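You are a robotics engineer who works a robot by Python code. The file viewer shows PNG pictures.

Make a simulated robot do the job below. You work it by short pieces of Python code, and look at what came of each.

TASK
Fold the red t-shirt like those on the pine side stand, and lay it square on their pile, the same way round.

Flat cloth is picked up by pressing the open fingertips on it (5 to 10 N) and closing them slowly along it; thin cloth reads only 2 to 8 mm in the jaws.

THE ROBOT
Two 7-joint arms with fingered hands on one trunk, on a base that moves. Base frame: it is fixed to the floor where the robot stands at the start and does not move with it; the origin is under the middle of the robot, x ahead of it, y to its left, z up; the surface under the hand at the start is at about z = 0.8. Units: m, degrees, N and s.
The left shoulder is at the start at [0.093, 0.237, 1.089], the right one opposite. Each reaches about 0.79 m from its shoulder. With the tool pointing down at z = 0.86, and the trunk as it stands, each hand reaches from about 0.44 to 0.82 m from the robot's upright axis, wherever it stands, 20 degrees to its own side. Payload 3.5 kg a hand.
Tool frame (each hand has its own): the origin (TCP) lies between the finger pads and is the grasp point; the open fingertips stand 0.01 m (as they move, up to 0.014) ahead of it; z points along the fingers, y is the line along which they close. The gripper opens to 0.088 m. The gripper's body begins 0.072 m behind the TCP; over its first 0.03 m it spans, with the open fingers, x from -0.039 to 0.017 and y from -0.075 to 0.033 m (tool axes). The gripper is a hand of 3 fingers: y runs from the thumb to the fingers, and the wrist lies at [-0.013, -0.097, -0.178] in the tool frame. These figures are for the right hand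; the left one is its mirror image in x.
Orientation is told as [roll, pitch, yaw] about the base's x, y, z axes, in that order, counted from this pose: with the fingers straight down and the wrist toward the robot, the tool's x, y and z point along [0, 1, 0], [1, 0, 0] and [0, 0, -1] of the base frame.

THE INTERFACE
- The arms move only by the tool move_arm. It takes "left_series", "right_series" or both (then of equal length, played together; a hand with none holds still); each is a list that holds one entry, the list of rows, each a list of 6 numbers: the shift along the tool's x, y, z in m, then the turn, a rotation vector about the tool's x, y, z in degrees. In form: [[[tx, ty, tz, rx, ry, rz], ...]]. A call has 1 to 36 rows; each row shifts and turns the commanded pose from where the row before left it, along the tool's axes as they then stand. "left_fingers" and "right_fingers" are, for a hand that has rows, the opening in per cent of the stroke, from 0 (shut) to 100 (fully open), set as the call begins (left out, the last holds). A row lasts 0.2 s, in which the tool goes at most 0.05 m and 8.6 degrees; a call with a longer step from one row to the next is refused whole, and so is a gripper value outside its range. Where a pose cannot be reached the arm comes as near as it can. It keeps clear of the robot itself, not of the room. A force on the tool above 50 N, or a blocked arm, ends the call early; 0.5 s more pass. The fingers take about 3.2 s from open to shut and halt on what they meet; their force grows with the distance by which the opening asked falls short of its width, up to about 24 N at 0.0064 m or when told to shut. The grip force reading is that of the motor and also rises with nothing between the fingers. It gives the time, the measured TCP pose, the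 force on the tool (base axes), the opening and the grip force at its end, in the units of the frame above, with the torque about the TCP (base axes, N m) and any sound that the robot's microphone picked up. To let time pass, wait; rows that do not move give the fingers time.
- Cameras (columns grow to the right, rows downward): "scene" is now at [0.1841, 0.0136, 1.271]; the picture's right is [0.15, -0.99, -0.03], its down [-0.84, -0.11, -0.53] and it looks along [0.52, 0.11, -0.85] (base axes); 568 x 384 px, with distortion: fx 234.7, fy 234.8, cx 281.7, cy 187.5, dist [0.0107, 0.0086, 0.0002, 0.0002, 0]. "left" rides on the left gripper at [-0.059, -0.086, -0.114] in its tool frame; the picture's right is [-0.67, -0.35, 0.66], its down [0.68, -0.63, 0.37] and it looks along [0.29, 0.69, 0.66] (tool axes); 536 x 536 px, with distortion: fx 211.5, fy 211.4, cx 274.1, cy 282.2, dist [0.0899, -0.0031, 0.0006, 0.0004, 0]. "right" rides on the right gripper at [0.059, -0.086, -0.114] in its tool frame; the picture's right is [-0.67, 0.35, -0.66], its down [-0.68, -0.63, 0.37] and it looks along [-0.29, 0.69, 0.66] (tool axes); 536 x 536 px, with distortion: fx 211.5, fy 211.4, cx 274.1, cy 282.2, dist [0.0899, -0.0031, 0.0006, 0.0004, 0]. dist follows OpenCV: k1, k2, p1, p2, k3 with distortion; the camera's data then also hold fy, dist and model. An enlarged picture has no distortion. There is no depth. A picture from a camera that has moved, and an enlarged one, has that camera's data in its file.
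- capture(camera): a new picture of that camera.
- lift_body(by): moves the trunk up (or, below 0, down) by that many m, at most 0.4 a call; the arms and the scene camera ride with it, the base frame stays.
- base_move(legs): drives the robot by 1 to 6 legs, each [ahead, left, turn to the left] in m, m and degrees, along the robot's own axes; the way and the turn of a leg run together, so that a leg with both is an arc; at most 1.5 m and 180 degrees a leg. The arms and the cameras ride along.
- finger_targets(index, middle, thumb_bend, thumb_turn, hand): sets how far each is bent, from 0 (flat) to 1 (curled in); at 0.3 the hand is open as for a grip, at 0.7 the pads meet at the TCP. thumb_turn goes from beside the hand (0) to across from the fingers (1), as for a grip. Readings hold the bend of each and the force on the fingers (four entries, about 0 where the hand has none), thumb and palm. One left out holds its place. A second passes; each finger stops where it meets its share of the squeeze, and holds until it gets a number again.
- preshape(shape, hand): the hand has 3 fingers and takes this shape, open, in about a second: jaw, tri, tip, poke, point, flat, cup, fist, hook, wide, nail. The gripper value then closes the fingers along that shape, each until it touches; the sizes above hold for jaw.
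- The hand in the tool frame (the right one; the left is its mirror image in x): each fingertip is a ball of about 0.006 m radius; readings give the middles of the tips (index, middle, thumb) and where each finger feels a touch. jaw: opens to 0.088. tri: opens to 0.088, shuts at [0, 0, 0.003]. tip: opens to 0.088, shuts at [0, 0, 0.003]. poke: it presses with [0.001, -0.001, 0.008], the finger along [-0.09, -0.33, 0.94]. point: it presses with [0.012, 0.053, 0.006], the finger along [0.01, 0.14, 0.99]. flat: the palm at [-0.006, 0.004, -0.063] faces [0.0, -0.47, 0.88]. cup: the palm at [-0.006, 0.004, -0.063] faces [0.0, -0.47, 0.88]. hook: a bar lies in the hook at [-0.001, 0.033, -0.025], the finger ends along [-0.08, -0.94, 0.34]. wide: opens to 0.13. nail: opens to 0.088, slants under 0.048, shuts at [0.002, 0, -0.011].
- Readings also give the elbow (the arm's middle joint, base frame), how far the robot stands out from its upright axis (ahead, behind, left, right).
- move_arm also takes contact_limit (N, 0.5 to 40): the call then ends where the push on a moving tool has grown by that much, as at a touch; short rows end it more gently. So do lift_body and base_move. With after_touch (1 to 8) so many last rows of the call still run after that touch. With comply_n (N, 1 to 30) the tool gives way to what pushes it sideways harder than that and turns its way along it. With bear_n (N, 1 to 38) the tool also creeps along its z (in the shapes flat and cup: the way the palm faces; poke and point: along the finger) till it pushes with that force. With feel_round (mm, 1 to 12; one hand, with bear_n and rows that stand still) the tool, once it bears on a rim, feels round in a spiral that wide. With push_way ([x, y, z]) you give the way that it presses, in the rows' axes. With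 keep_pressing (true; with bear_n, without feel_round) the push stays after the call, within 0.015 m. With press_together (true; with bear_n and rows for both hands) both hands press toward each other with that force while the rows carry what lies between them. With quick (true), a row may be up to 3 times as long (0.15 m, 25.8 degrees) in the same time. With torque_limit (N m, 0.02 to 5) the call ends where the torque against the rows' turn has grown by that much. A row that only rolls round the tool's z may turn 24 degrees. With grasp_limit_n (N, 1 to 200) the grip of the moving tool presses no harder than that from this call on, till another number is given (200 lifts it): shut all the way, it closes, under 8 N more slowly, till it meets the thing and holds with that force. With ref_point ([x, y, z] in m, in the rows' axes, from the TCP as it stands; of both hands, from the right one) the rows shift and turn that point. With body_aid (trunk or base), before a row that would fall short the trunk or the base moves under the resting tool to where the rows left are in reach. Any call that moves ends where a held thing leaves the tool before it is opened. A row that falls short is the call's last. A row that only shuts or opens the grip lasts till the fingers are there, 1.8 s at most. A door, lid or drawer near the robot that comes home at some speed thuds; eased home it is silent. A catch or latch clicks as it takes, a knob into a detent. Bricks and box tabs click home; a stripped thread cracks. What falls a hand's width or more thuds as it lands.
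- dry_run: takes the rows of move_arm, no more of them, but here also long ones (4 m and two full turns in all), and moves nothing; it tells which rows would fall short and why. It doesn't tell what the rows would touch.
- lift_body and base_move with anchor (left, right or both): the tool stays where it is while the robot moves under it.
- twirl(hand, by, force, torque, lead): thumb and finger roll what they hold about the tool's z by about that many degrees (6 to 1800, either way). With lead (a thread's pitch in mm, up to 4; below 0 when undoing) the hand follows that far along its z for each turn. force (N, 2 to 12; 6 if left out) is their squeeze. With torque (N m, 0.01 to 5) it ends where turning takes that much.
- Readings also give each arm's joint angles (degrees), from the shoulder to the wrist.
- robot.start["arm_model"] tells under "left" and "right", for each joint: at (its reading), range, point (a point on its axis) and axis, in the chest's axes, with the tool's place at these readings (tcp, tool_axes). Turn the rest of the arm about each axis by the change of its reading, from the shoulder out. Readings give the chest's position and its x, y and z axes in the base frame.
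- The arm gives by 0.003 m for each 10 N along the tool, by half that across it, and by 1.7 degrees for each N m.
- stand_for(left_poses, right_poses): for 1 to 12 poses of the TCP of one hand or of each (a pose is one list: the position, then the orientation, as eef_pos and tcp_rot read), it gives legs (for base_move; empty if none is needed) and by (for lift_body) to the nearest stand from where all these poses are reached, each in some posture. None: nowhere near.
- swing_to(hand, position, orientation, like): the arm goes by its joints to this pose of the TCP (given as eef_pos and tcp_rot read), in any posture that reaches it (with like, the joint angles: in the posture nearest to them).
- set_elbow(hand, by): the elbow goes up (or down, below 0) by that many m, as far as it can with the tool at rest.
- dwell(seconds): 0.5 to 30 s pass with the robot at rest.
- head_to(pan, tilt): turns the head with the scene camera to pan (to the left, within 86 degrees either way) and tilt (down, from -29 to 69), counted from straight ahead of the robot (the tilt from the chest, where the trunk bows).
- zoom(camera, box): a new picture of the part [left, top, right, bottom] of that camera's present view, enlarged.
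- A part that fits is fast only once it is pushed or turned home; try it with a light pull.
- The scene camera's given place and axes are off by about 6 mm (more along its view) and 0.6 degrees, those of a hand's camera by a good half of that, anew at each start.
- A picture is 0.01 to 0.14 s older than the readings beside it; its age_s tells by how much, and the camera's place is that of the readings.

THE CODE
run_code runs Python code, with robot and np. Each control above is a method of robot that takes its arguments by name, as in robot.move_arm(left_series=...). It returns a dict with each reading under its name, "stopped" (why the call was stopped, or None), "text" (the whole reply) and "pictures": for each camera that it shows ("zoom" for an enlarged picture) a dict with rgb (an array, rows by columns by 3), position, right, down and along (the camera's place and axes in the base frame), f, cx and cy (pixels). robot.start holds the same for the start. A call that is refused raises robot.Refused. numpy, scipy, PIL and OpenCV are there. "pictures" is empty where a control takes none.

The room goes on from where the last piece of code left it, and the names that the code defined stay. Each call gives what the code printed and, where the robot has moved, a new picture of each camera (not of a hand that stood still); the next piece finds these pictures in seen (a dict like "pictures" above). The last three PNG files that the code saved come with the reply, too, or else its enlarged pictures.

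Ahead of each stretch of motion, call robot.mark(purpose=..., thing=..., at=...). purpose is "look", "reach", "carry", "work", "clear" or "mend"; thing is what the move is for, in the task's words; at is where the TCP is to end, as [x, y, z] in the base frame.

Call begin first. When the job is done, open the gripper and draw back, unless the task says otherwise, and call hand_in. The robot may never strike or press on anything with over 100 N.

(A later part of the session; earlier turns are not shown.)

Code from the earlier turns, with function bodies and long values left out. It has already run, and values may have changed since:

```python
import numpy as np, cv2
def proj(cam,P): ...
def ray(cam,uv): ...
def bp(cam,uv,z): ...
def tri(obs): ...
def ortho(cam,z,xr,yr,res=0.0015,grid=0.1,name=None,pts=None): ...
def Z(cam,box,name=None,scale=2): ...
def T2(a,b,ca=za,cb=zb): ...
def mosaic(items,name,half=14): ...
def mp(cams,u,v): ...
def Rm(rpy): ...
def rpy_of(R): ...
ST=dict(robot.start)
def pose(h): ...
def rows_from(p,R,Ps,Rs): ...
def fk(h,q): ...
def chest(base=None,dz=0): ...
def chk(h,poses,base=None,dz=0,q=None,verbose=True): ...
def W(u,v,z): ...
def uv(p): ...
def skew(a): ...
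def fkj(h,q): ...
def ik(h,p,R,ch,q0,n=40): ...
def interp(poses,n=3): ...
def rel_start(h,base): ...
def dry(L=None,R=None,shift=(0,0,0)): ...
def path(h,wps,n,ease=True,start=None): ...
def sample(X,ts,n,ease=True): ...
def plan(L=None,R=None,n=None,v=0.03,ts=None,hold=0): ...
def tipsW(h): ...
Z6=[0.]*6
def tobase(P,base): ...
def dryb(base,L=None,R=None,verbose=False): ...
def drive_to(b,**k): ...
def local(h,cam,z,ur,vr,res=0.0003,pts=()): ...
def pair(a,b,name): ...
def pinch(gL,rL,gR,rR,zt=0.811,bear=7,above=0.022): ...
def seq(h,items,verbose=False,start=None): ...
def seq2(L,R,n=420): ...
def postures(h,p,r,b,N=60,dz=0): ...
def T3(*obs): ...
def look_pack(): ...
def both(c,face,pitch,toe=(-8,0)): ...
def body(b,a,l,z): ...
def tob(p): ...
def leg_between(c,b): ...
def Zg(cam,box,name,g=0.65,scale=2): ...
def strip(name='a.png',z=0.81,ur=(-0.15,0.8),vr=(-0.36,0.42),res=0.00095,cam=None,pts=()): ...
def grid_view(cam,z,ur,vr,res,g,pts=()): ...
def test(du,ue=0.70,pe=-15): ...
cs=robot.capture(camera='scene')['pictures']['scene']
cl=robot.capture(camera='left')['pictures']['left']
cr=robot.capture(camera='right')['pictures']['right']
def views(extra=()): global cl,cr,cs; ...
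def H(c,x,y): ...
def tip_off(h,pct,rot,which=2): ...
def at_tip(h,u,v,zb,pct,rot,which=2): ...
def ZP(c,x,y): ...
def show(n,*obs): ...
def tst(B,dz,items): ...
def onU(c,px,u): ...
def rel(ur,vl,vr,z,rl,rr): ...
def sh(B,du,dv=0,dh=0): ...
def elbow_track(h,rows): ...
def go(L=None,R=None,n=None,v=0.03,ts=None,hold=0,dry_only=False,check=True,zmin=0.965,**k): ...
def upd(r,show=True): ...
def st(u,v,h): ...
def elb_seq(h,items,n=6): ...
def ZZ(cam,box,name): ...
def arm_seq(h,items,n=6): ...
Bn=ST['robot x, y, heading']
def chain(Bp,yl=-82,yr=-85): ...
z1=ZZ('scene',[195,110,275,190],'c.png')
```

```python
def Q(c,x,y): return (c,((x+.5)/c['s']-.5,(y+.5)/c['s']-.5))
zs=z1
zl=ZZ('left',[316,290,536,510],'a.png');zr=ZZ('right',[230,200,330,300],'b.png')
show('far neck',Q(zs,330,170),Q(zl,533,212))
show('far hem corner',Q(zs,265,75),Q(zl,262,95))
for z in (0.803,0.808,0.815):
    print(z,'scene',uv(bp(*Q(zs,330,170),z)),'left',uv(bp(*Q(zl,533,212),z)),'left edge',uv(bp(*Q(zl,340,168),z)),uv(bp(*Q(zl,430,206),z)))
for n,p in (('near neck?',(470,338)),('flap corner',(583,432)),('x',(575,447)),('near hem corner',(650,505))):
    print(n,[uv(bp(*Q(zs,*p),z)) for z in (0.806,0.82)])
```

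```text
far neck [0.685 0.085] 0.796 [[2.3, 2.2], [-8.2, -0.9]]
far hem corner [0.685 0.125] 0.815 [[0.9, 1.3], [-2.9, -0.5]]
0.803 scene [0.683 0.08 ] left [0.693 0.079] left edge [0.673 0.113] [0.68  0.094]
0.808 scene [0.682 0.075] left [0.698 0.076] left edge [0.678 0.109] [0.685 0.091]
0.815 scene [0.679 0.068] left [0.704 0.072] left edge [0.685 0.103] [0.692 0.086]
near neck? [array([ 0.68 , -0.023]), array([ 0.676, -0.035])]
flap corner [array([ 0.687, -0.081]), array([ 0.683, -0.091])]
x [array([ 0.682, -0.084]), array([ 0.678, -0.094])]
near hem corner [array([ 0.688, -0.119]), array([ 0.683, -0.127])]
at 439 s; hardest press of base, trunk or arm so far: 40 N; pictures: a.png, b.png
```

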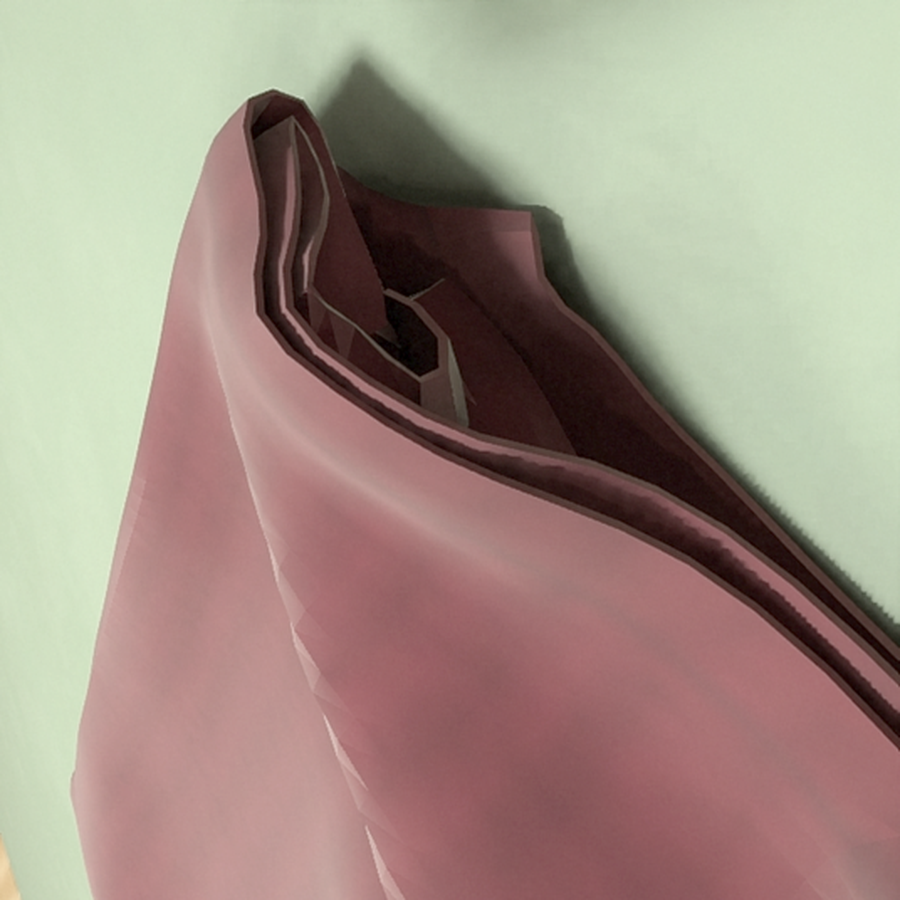

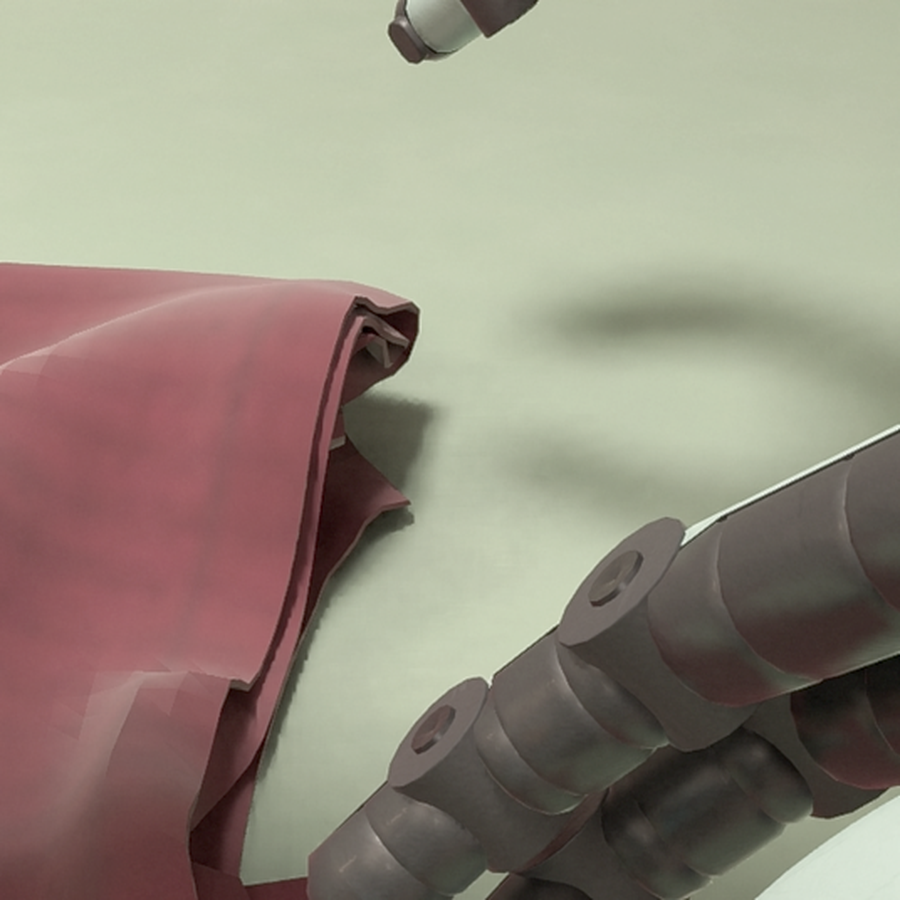

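```python
Bp=[-0.025,0.195,-42]
gl,gr=W(0.630,0.095,0.815),W(0.626,-0.097,0.815)
robot.mark(purpose='reach',thing='red t-shirt: shoulder corners of the folded shirt',at=(gl+[0,0,0.05]).tolist())
r=go(L=[(W(0.715,0.11,0.93),[5,0,-45])],R=[(W(0.715,-0.11,0.93),[5,0,-45])],zmin=0.9,left_fingers=56,right_fingers=56)
if r is not None:
    r=drive_to(Bp)
    r=go(L=[(gl+[0,0,0.09],[0,0,-70]),(gl+[0,0,0.05],[0,0,-82])],R=[(gr+[0,0,0.09],[0,0,-72]),(gr+[0,0,0.05],[0,0,-85])])
views()
print([ (uv(t),round(t[2],3)) for t in tipsW('left')],[ (uv(t),round(t[2],3)) for t in tipsW('right')])
```

```text
elbow left now [0.455, 0.017, 1.07] lowest [0.462 0.025 1.072] end [0.512 0.169 1.09 ]
  elbow right now [0.0221, -0.381, 0.957] lowest [ 0.027 -0.382  0.961] end [ 0.131 -0.328  1.074]
t 442.2 stopped None base [-0.0184, 0.0857, -43.3]
  left [0.6526, -0.1754, 0.9299] [5.2, -0.1, -44.9] F [-0.3, 0.6, -0.9] w 0.0474 gf 0.1 ff [0.1, 0.1, 0.0, 0.0, 0.1, 0.0]
  right [0.4334, -0.1881, 0.9294] [5.0, 0.2, -44.7] F [-0.7, -0.2, -0.9] w 0.0481 gf 0.1 ff [0.1, 0.0, 0.1, 0.0, 0.0, 0.0]
  elbows [0.512, 0.172, 1.093] [0.129, -0.3291, 1.077]
leg [-0.079  0.076  1.3  ]
t 444.0 stopped None base [-0.0285, 0.1953, -42.3]
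  left [0.6514, -0.0514, 0.9296] [5.2, 0.0, -43.6] F [-0.8, 1.5, 0.4] w 0.0474 gf 0.1 ff [0.0, 0.0, 0.0, 0.1, 0.0, 0.1]
  right [0.4321, -0.0682, 0.9293] [5.0, 0.2, -43.4] F [-1.5, -0.6, 1.1] w 0.0481 gf 0.0 ff [0.0, 0.0, 0.0, 0.0, 0.1, 0.0]
  elbow left now [0.502, 0.293, 1.093] lowest [0.494 0.257 1.036] end [0.494 0.257 1.036]
  elbow right now [0.131, -0.217, 1.077] lowest [ 0.171 -0.142  1.073] end [ 0.171 -0.142  1.073]
t 446.3 stopped None base [-0.0285, 0.1951, -42.3]
  left [0.633, -0.0922, 0.8654] [0.2, -0.4, -82.2] F [0.2, 0.2, 0.9] w 0.0474 gf 0.1 ff [0.1, 0.0, 0.0, 0.0, 0.0, 0.0]
  right [0.4415, -0.0973, 0.8651] [-0.1, 0.2, -85.0] F [-0.8, 1.5, 0.0] w 0.0481 gf 0.0 ff [0.1, 0.0, 0.0, 0.0, 0.0, 0.0]
  elbows [0.493, 0.263, 1.037] [0.169, -0.145, 1.078]
[(array([0.66 , 0.092]), np.float64(0.863)), (array([0.661, 0.107]), np.float64(0.862)), (array([0.6  , 0.092]), np.float64(0.863))] [(array([ 0.655, -0.091]), np.float64(0.861)), (array([ 0.656, -0.104]), np.float64(0.862)), (array([ 0.595, -0.098]), np.float64(0.864))]
at 446 s; hardest press of base, trunk or arm so far: 40 N; pictures: scene, right, left, s.png, h.png
```

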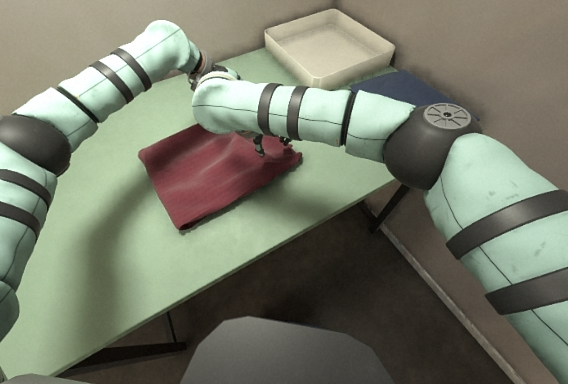

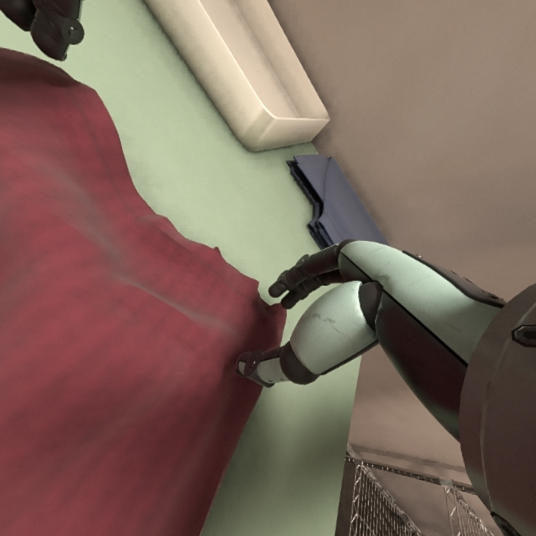

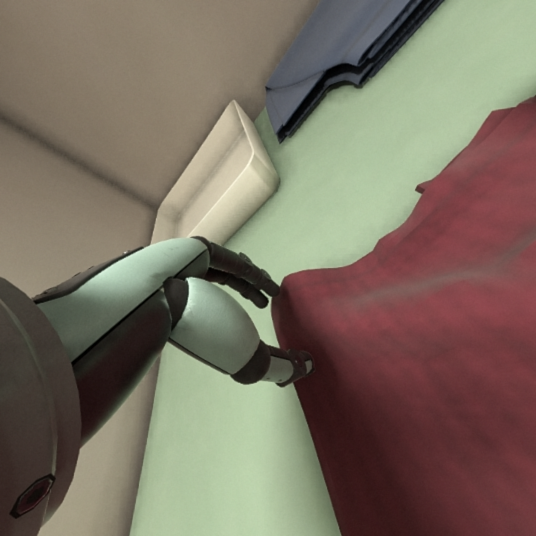

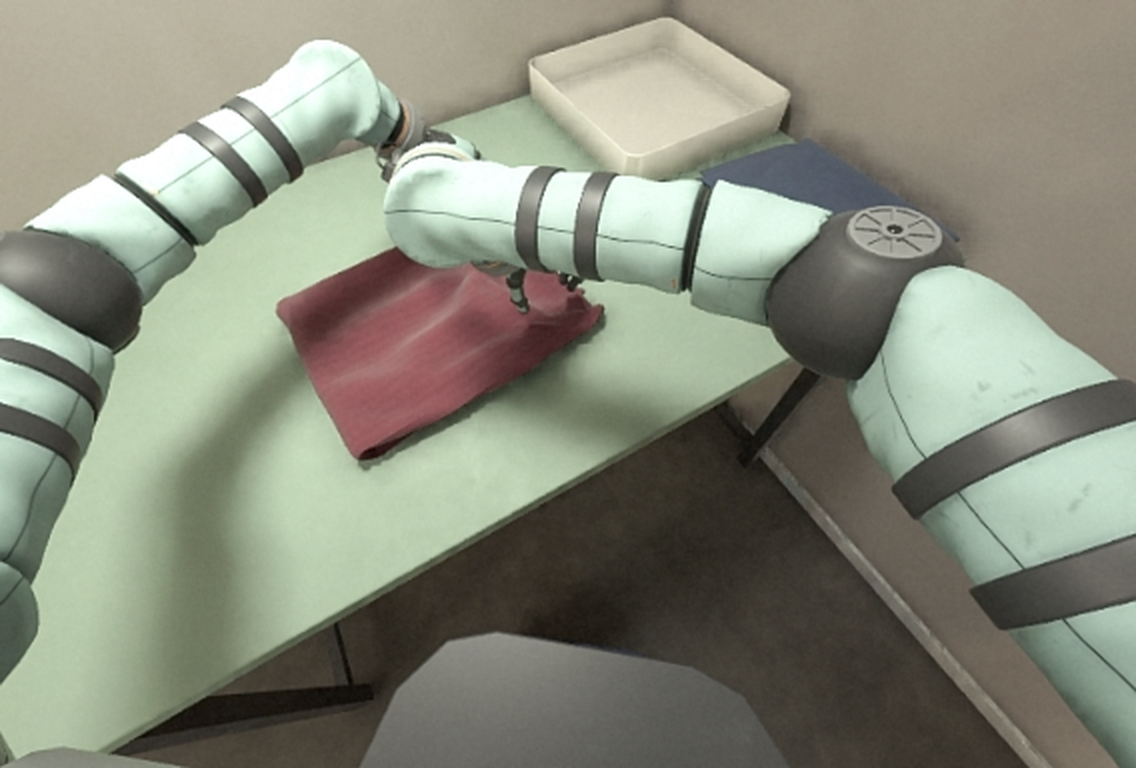

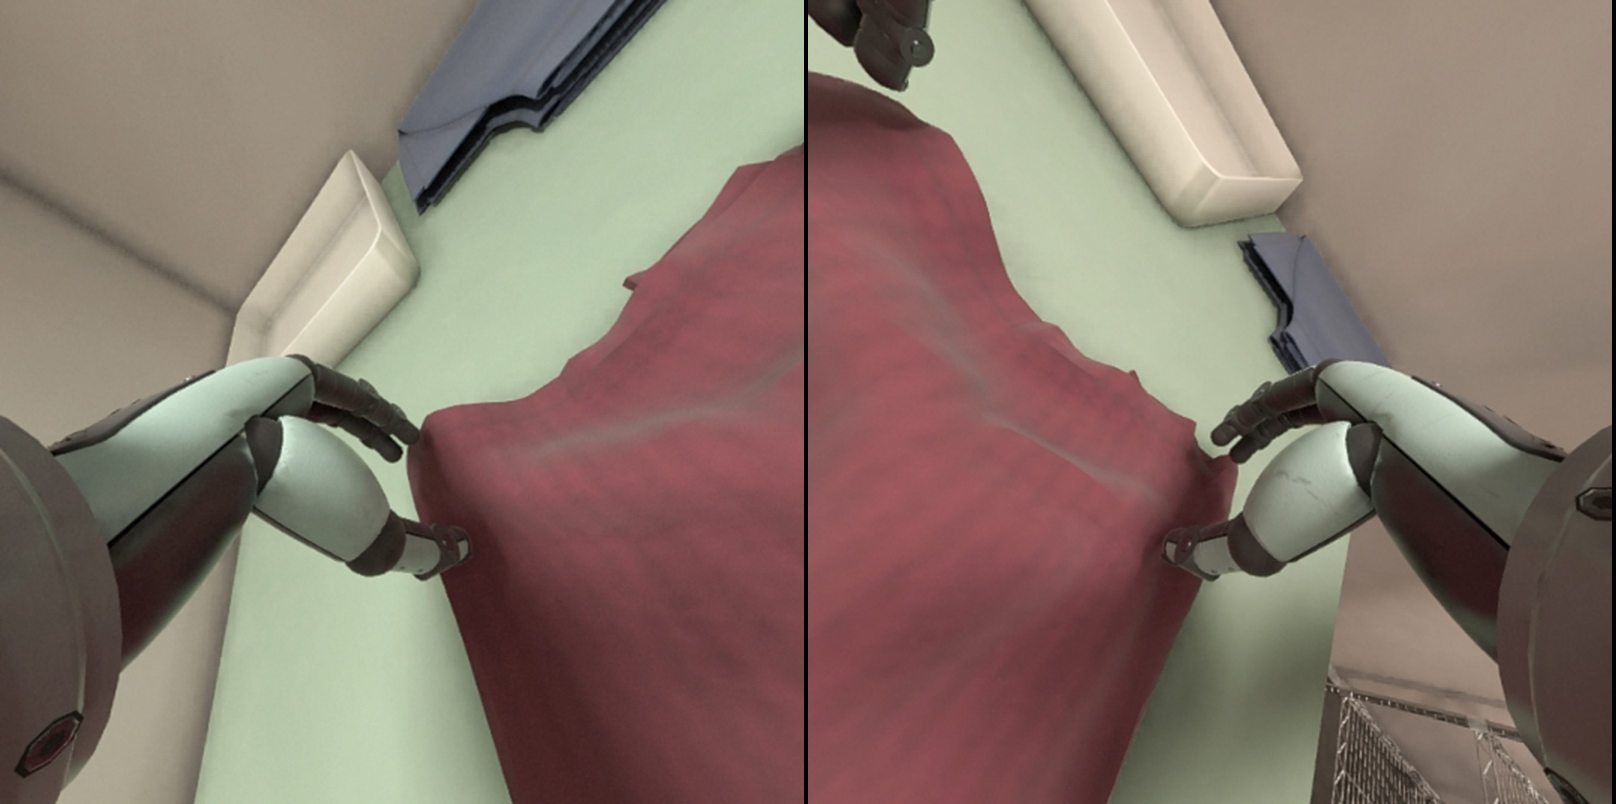

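```python
gl=W(0.629,0.092,0.815)
robot.mark(purpose='reach',thing='red t-shirt: pinch all layers at the shoulder corners',at=gl.tolist())
r=go(L=[(np.r_[gl[:2],0.832],[0,0,-82])],R=[(np.r_[gr[:2],0.832],[0,0,-85])],v=0.012)
r=upd(robot.move_arm(left_series=[[Z6]*8],right_series=[[Z6]*8],bear_n=7))
if min(r['left_ft_force'][2],r['right_ft_force'][2])>4.5:
    r=upd(robot.move_arm(left_series=[[Z6]*4],right_series=[[Z6]*4],left_fingers=0,right_fingers=0,bear_n=7))
views()
```

```text
elbow left now [0.493, 0.263, 1.037] lowest [0.49  0.258 1.018] end [0.49  0.258 1.018]
  elbow right now [0.169, -0.145, 1.078] lowest [ 0.171 -0.138  1.055] end [ 0.171 -0.138  1.055]
t 447.6 stopped None base [-0.0285, 0.1951, -42.3]
  left [0.6308, -0.0909, 0.8314] [-0.1, 0.4, -81.6] F [-0.5, 0.0, 1.8] w 0.0474 gf 0.0 ff [0.1, 0.0, 0.0, 0.0, 0.0, 0.0]
  right [0.4419, -0.0984, 0.8316] [0.1, -0.2, -84.9] F [0.9, 0.4, 0.7] w 0.0481 gf 0.1 ff [0.0, 0.0, 0.1, 0.0, 0.1, 0.0]
  elbows [0.489, 0.261, 1.02] [0.169, -0.14, 1.058]
t 449.5 stopped None base [-0.0285, 0.1951, -42.3]
  left [0.6308, -0.0909, 0.8221] [-0.1, 0.4, -81.6] F [0.1, 1.3, 2.8] w 0.0483 gf 0.0 ff [0.0, 0.1, 0.0, 0.0, 0.0, 0.1]
  right [0.4418, -0.0981, 0.8186] [0.2, -0.1, -84.8] F [0.1, -0.6, 2.0] w 0.0483 gf 0.1 ff [0.0, 0.0, 0.0, 0.1, 0.0, 0.0]
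at 450 s; hardest press of base, trunk or arm so far: 40 N; pictures: scene, right, left, s.png, h.png
```

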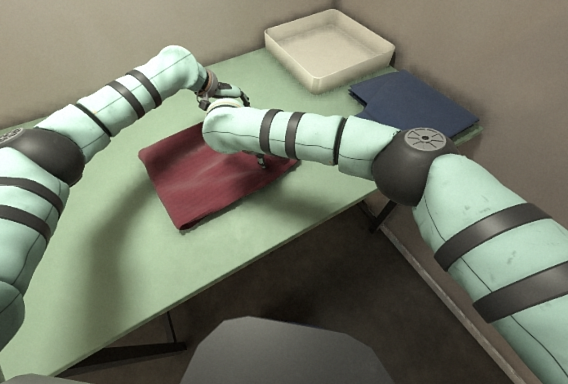

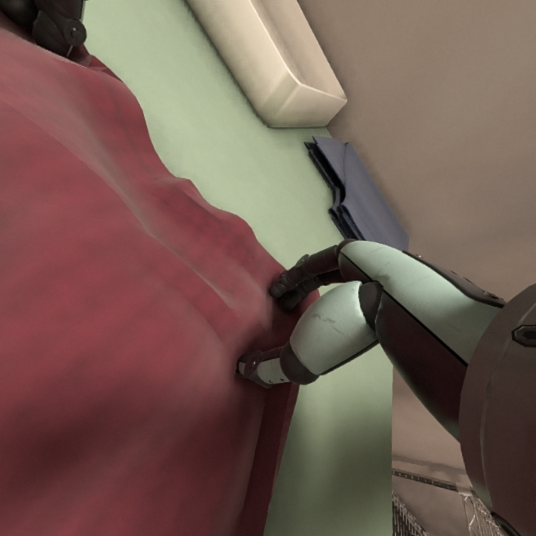

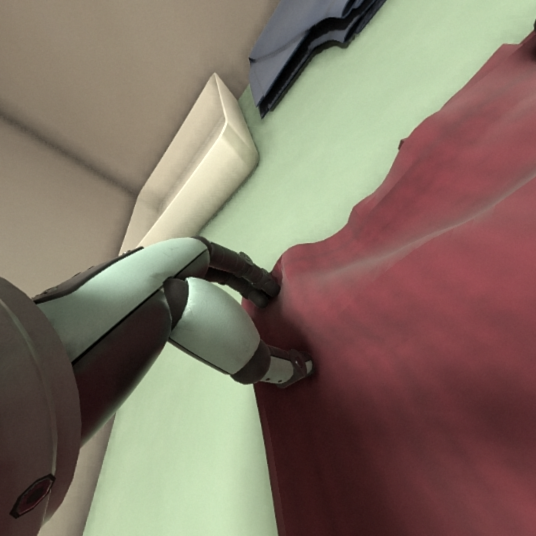

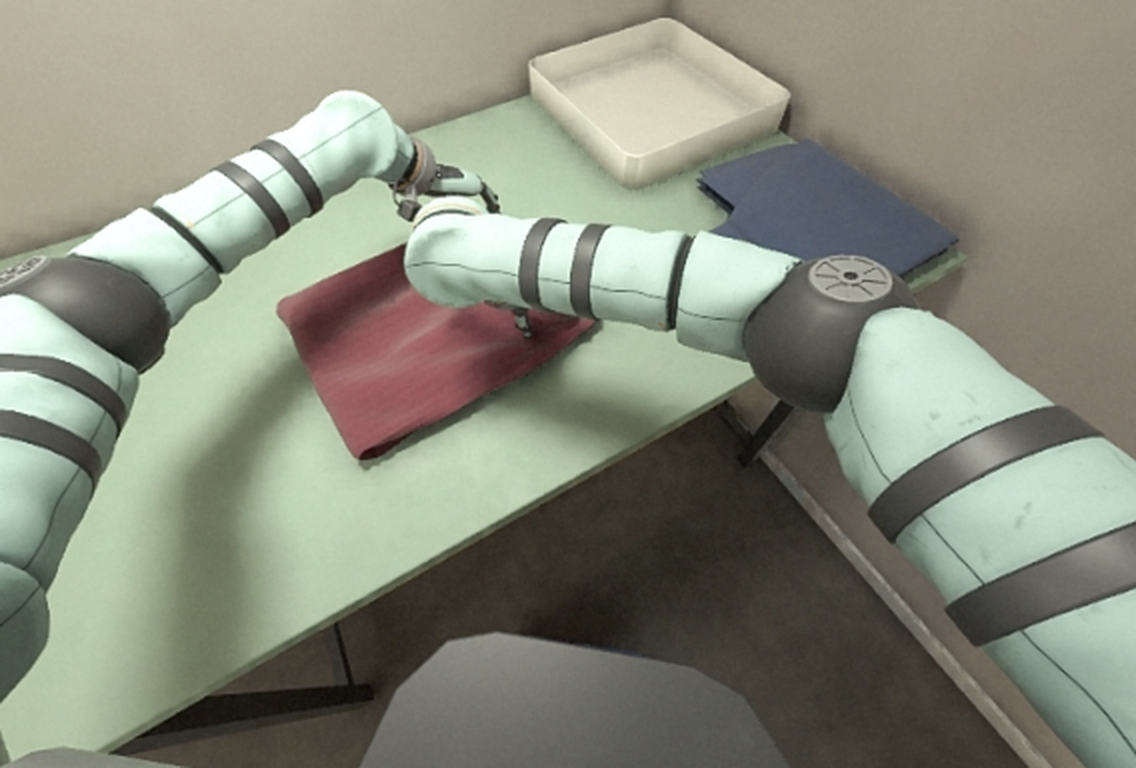

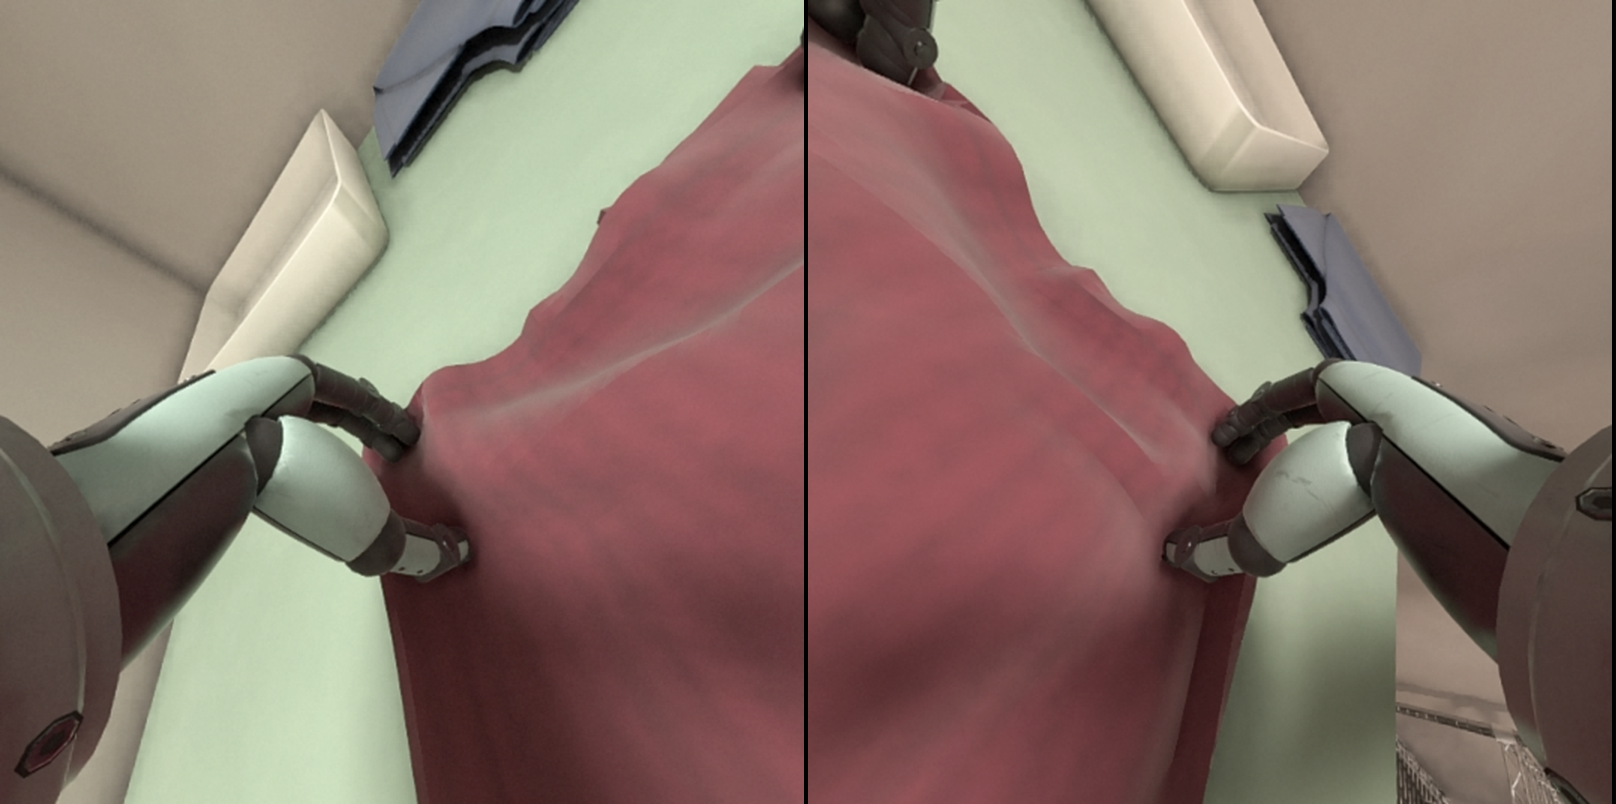

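```python
r=upd(robot.move_arm(left_series=[[Z6]*9],right_series=[[Z6]*9],bear_n=8))
if min(r['left_ft_force'][2],r['right_ft_force'][2])>5:
    r=upd(robot.move_arm(left_series=[[Z6]*4],right_series=[[Z6]*4],left_fingers=0,right_fingers=0,bear_n=8))
views()
```

```text
t 452.8 stopped None base [-0.0285, 0.1951, -42.3]
  left [0.6308, -0.0914, 0.8185] [0.0, 0.0, -81.7] F [0.4, -0.2, 6.9] w 0.0398 gf 3.8 ff [0.0, 0.0, 0.0, 0.0, 0.0, 0.0]
  right [0.4416, -0.0976, 0.8155] [0.2, 0.1, -84.8] F [0.2, 0.8, 6.7] w 0.0396 gf 2.5 ff [0.0, 0.0, 0.0, 0.1, 0.0, 0.0]
t 454.4 stopped None base [-0.0285, 0.195, -42.4]
  left [0.6293, -0.092, 0.8177] [0.0, 0.0, -81.7] F [0.0, -1.6, 9.0] w 0.0099 gf 23.8 ff [0.1, 0.1, 0.1, 0.0, 0.0, 0.0]
  right [0.4411, -0.0997, 0.8143] [0.3, -0.2, -84.9] F [0.3, -2.4, 7.4] w 0.0108 gf 24.3 ff [0.0, 0.1, 0.1, 0.1, 0.0, 0.1]
at 454 s; hardest press of base, trunk or arm so far: 40 N; pictures: scene, right, left, s.png, h.png
```

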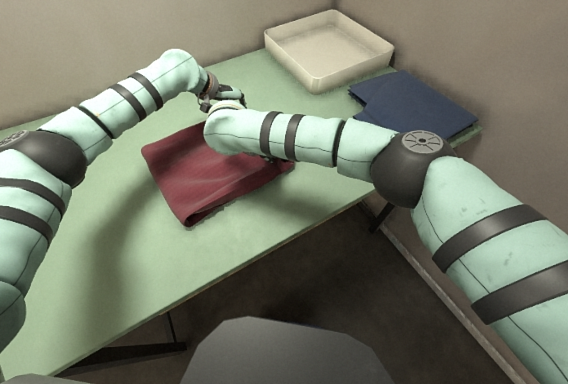

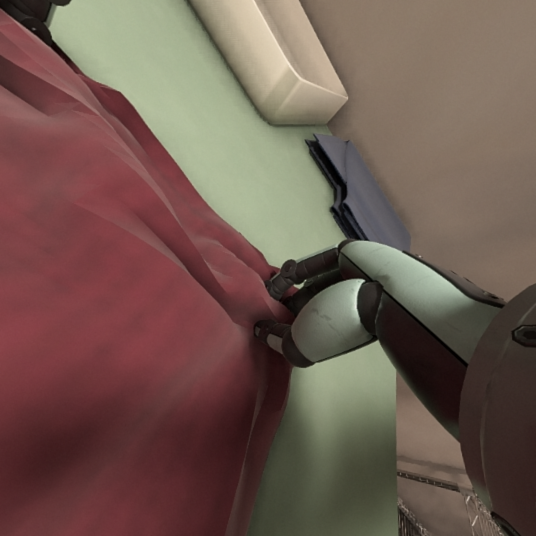

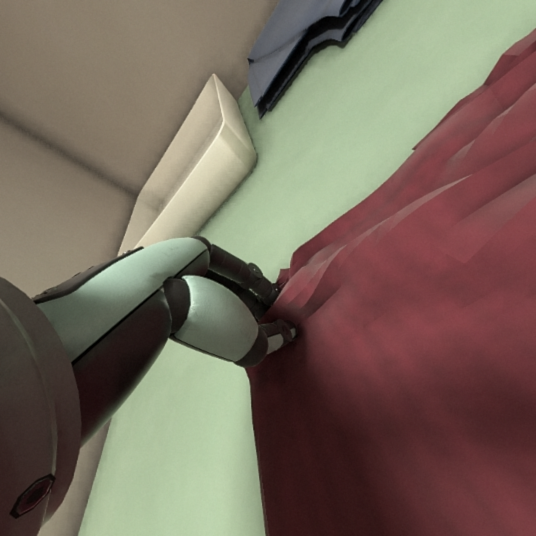

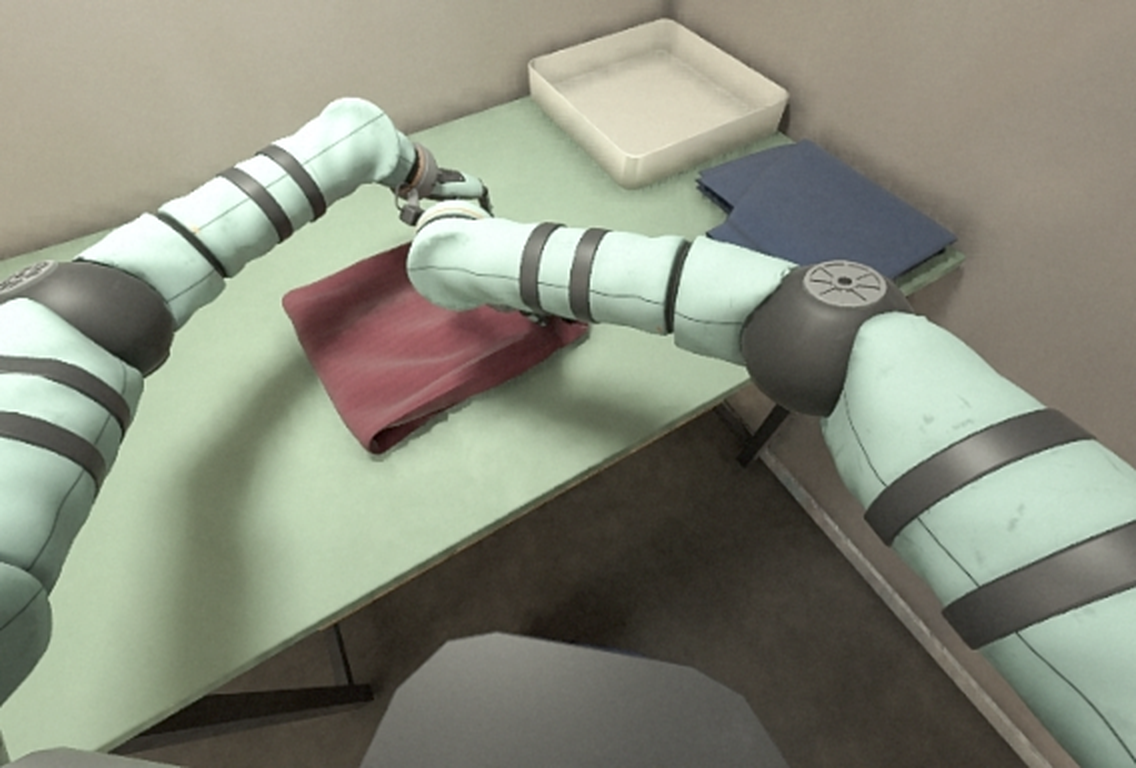

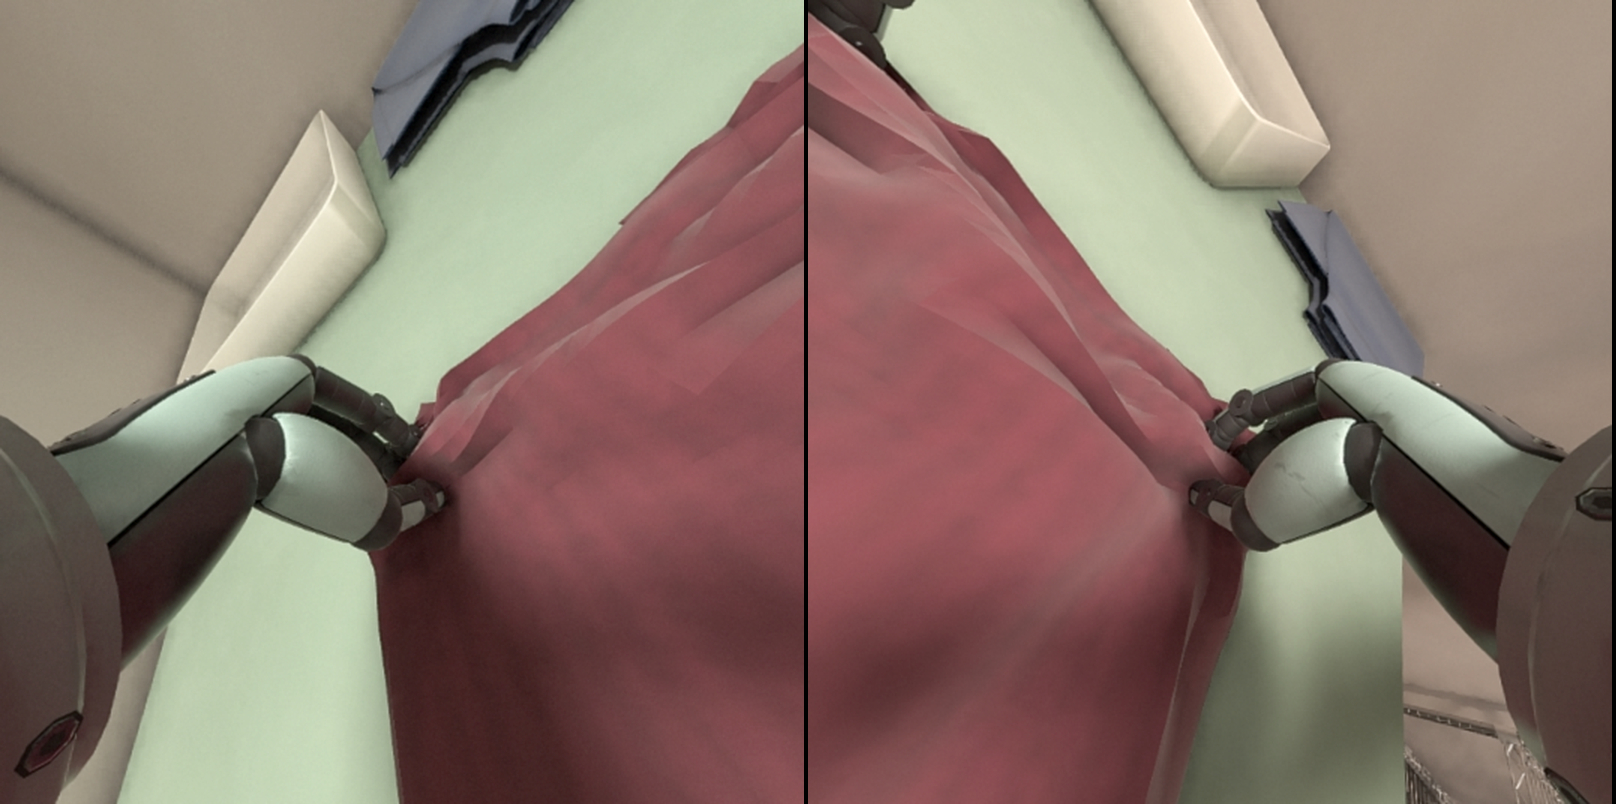

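```python
HW=0.0945
robot.mark(purpose='carry',thing='red t-shirt: lift it by the collar end',at=W(0.605,0.092,0.93).tolist())
def pr(u,v,z,f,p): return both(W(u,v,z),f,p,(5,2))
wp=[pr(0.627,-0.0025,0.85,-87,0),pr(0.605,-0.0025,0.93,-86,0)]
r=go(L=[w[0] for w in wp],R=[w[1] for w in wp],v=0.014)
views();zs=ZZ('scene',[130,90,330,250],'c.png')
```

```text
elbow left now [0.487, 0.258, 1.012] lowest [0.486 0.255 1.014] end [0.499 0.287 1.067]
  elbow right now [0.168, -0.136, 1.047] lowest [ 0.168 -0.134  1.049] end [ 0.173 -0.134  1.116]
t 456.9 stopped None base [-0.0285, 0.1951, -42.3]
  left [0.6308, -0.0644, 0.9246] [-0.2, 0.3, -81.3] F [0.0, 0.1, -1.1] w 0.003 gf 24.2 ff [0.0, 0.1, 0.0, 0.0, 0.0, 0.1]
  right [0.4423, -0.0773, 0.9264] [-0.2, -0.1, -84.1] F [0.3, -0.8, -1.2] w 0.003 gf 23.7 ff [0.0, 0.0, 0.0, 0.0, 0.0, 0.0]
  elbows [0.5, 0.29, 1.065] [0.173, -0.132, 1.137]
at 457 s; hardest press of base, trunk or arm so far: 40 N; pictures: scene, right, left, s.png, h.png, c.png
```

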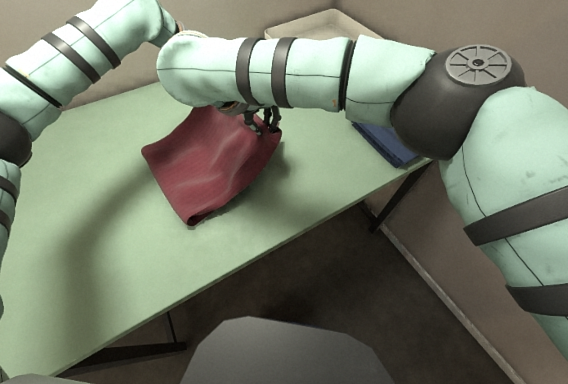

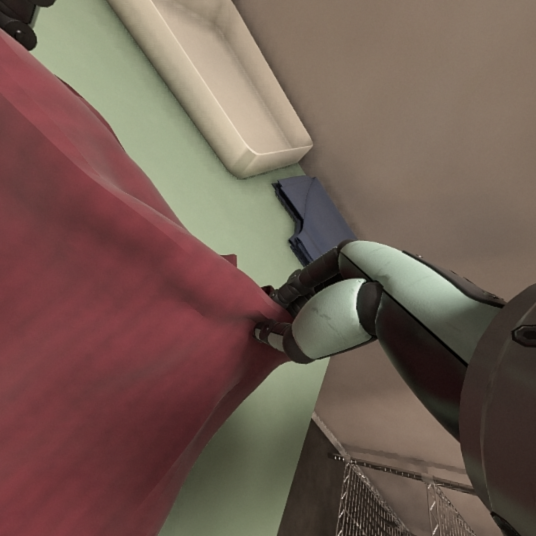

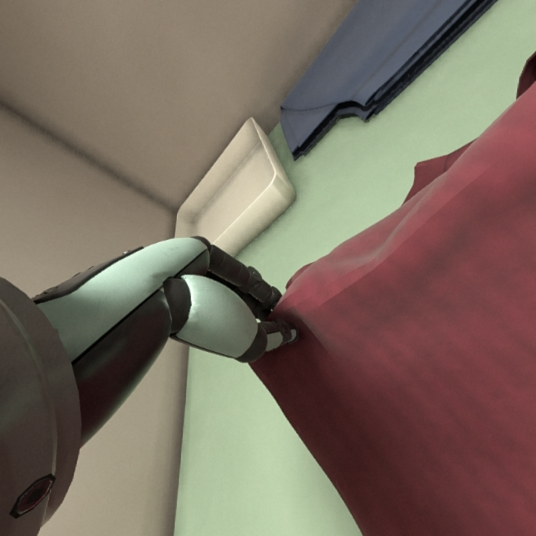

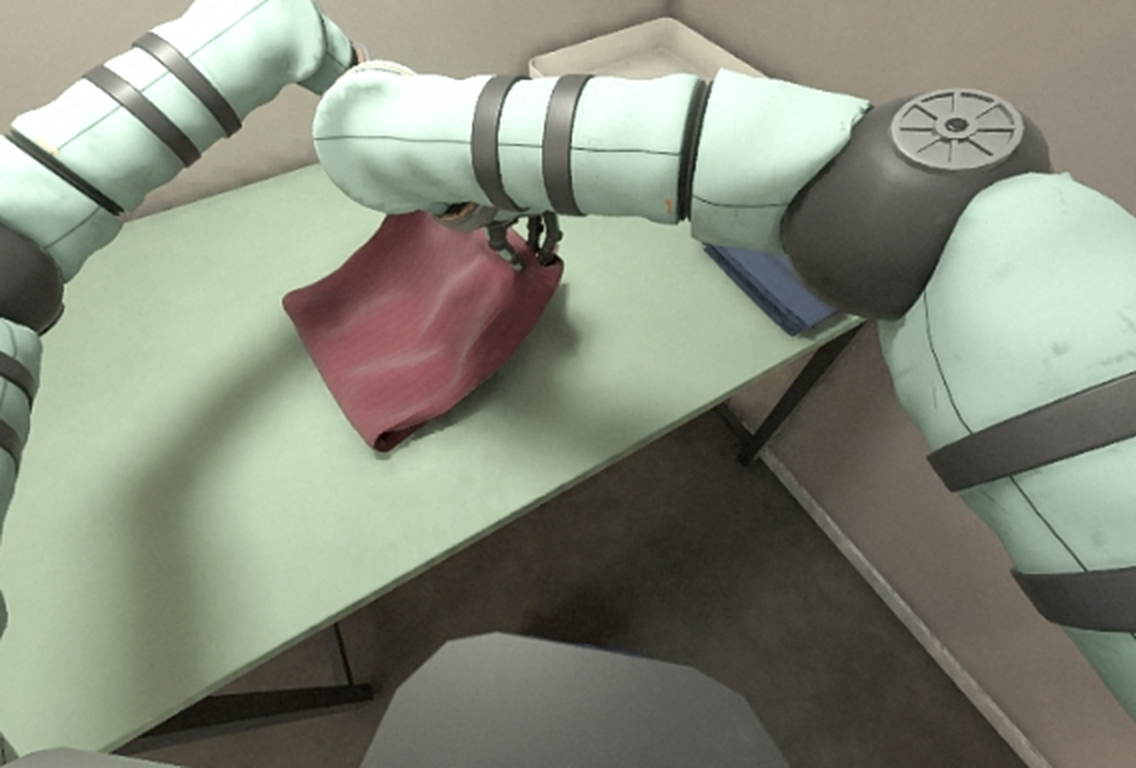

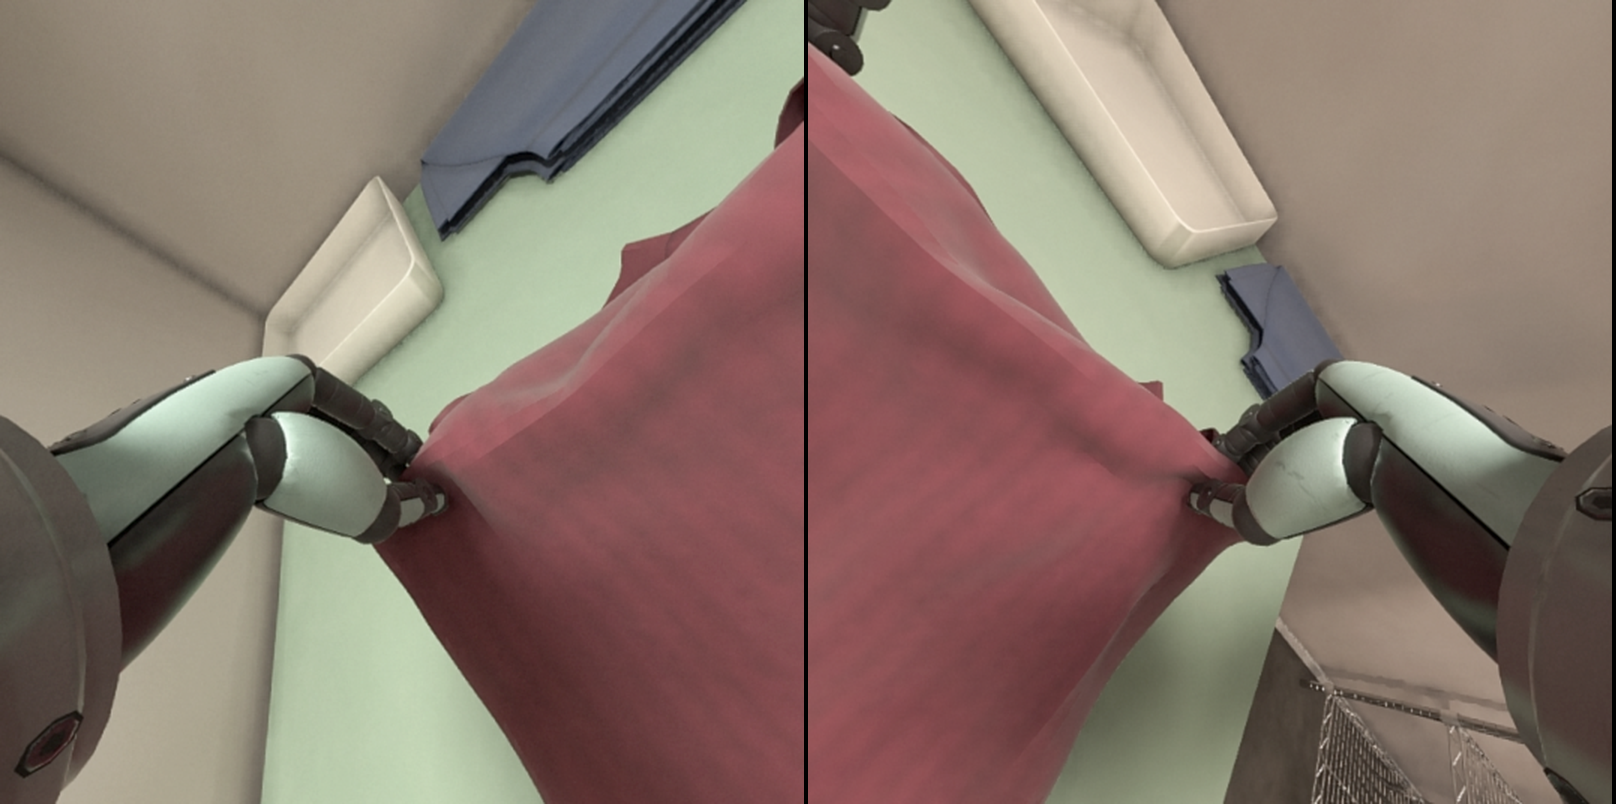

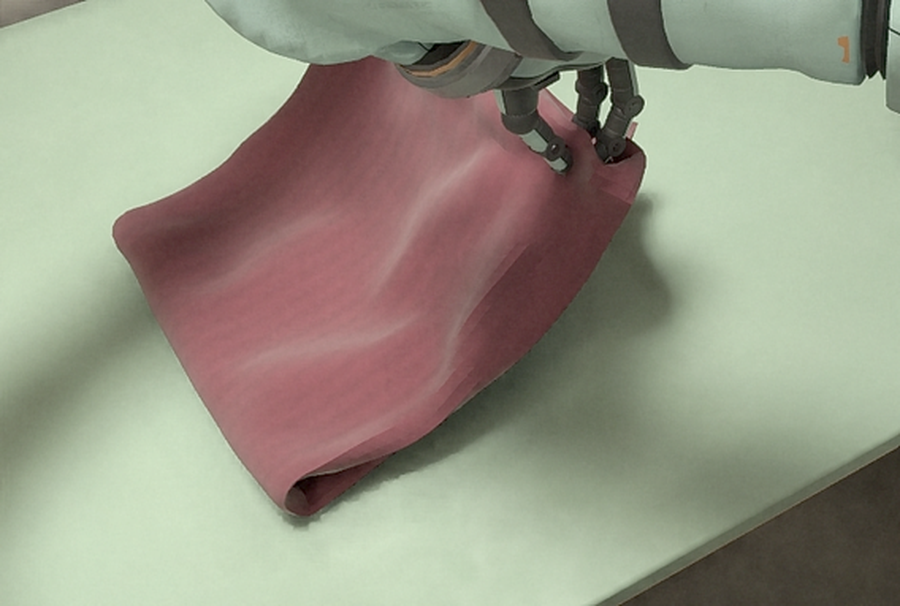

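```python
zl=ZZ('left',[380,110,500,230],'a.png');zr=ZZ('right',[200,225,300,325],'b.png')
show('bit',H(cl,623,245),H(cr,1162,381))
for z in (0.805,0.85,0.9): print(z,uv(bp(*H(cl,623,245),z)),uv(bp(*H(cr,1162,381),z)),uv(bp(*Q(zs,636,125),z)))
print(tipsW('right'),tipsW('left'))
```

```text
bit [ 0.676 -0.049] 0.88 [[0.5, 0.6], [0.5, -0.4]]
0.805 [ 0.75  -0.085] [ 0.75  -0.053] [0.71  0.009]
0.85 [ 0.707 -0.064] [ 0.705 -0.05 ] [ 0.683 -0.032]
0.9 [ 0.658 -0.04 ] [ 0.656 -0.048] [ 0.652 -0.077]
[[ 0.44768409 -0.08378652  0.92319584]
 [ 0.43279279 -0.08462069  0.92374662]
 [ 0.44251318 -0.07064477  0.92528535]] [[ 0.62664994 -0.07240095  0.92098035]
 [ 0.63972541 -0.06989936  0.92193652]
 [ 0.62857593 -0.05521676  0.92195206]]
at 457 s; hardest press of base, trunk or arm so far: 40 N; pictures: a.png, b.png
```

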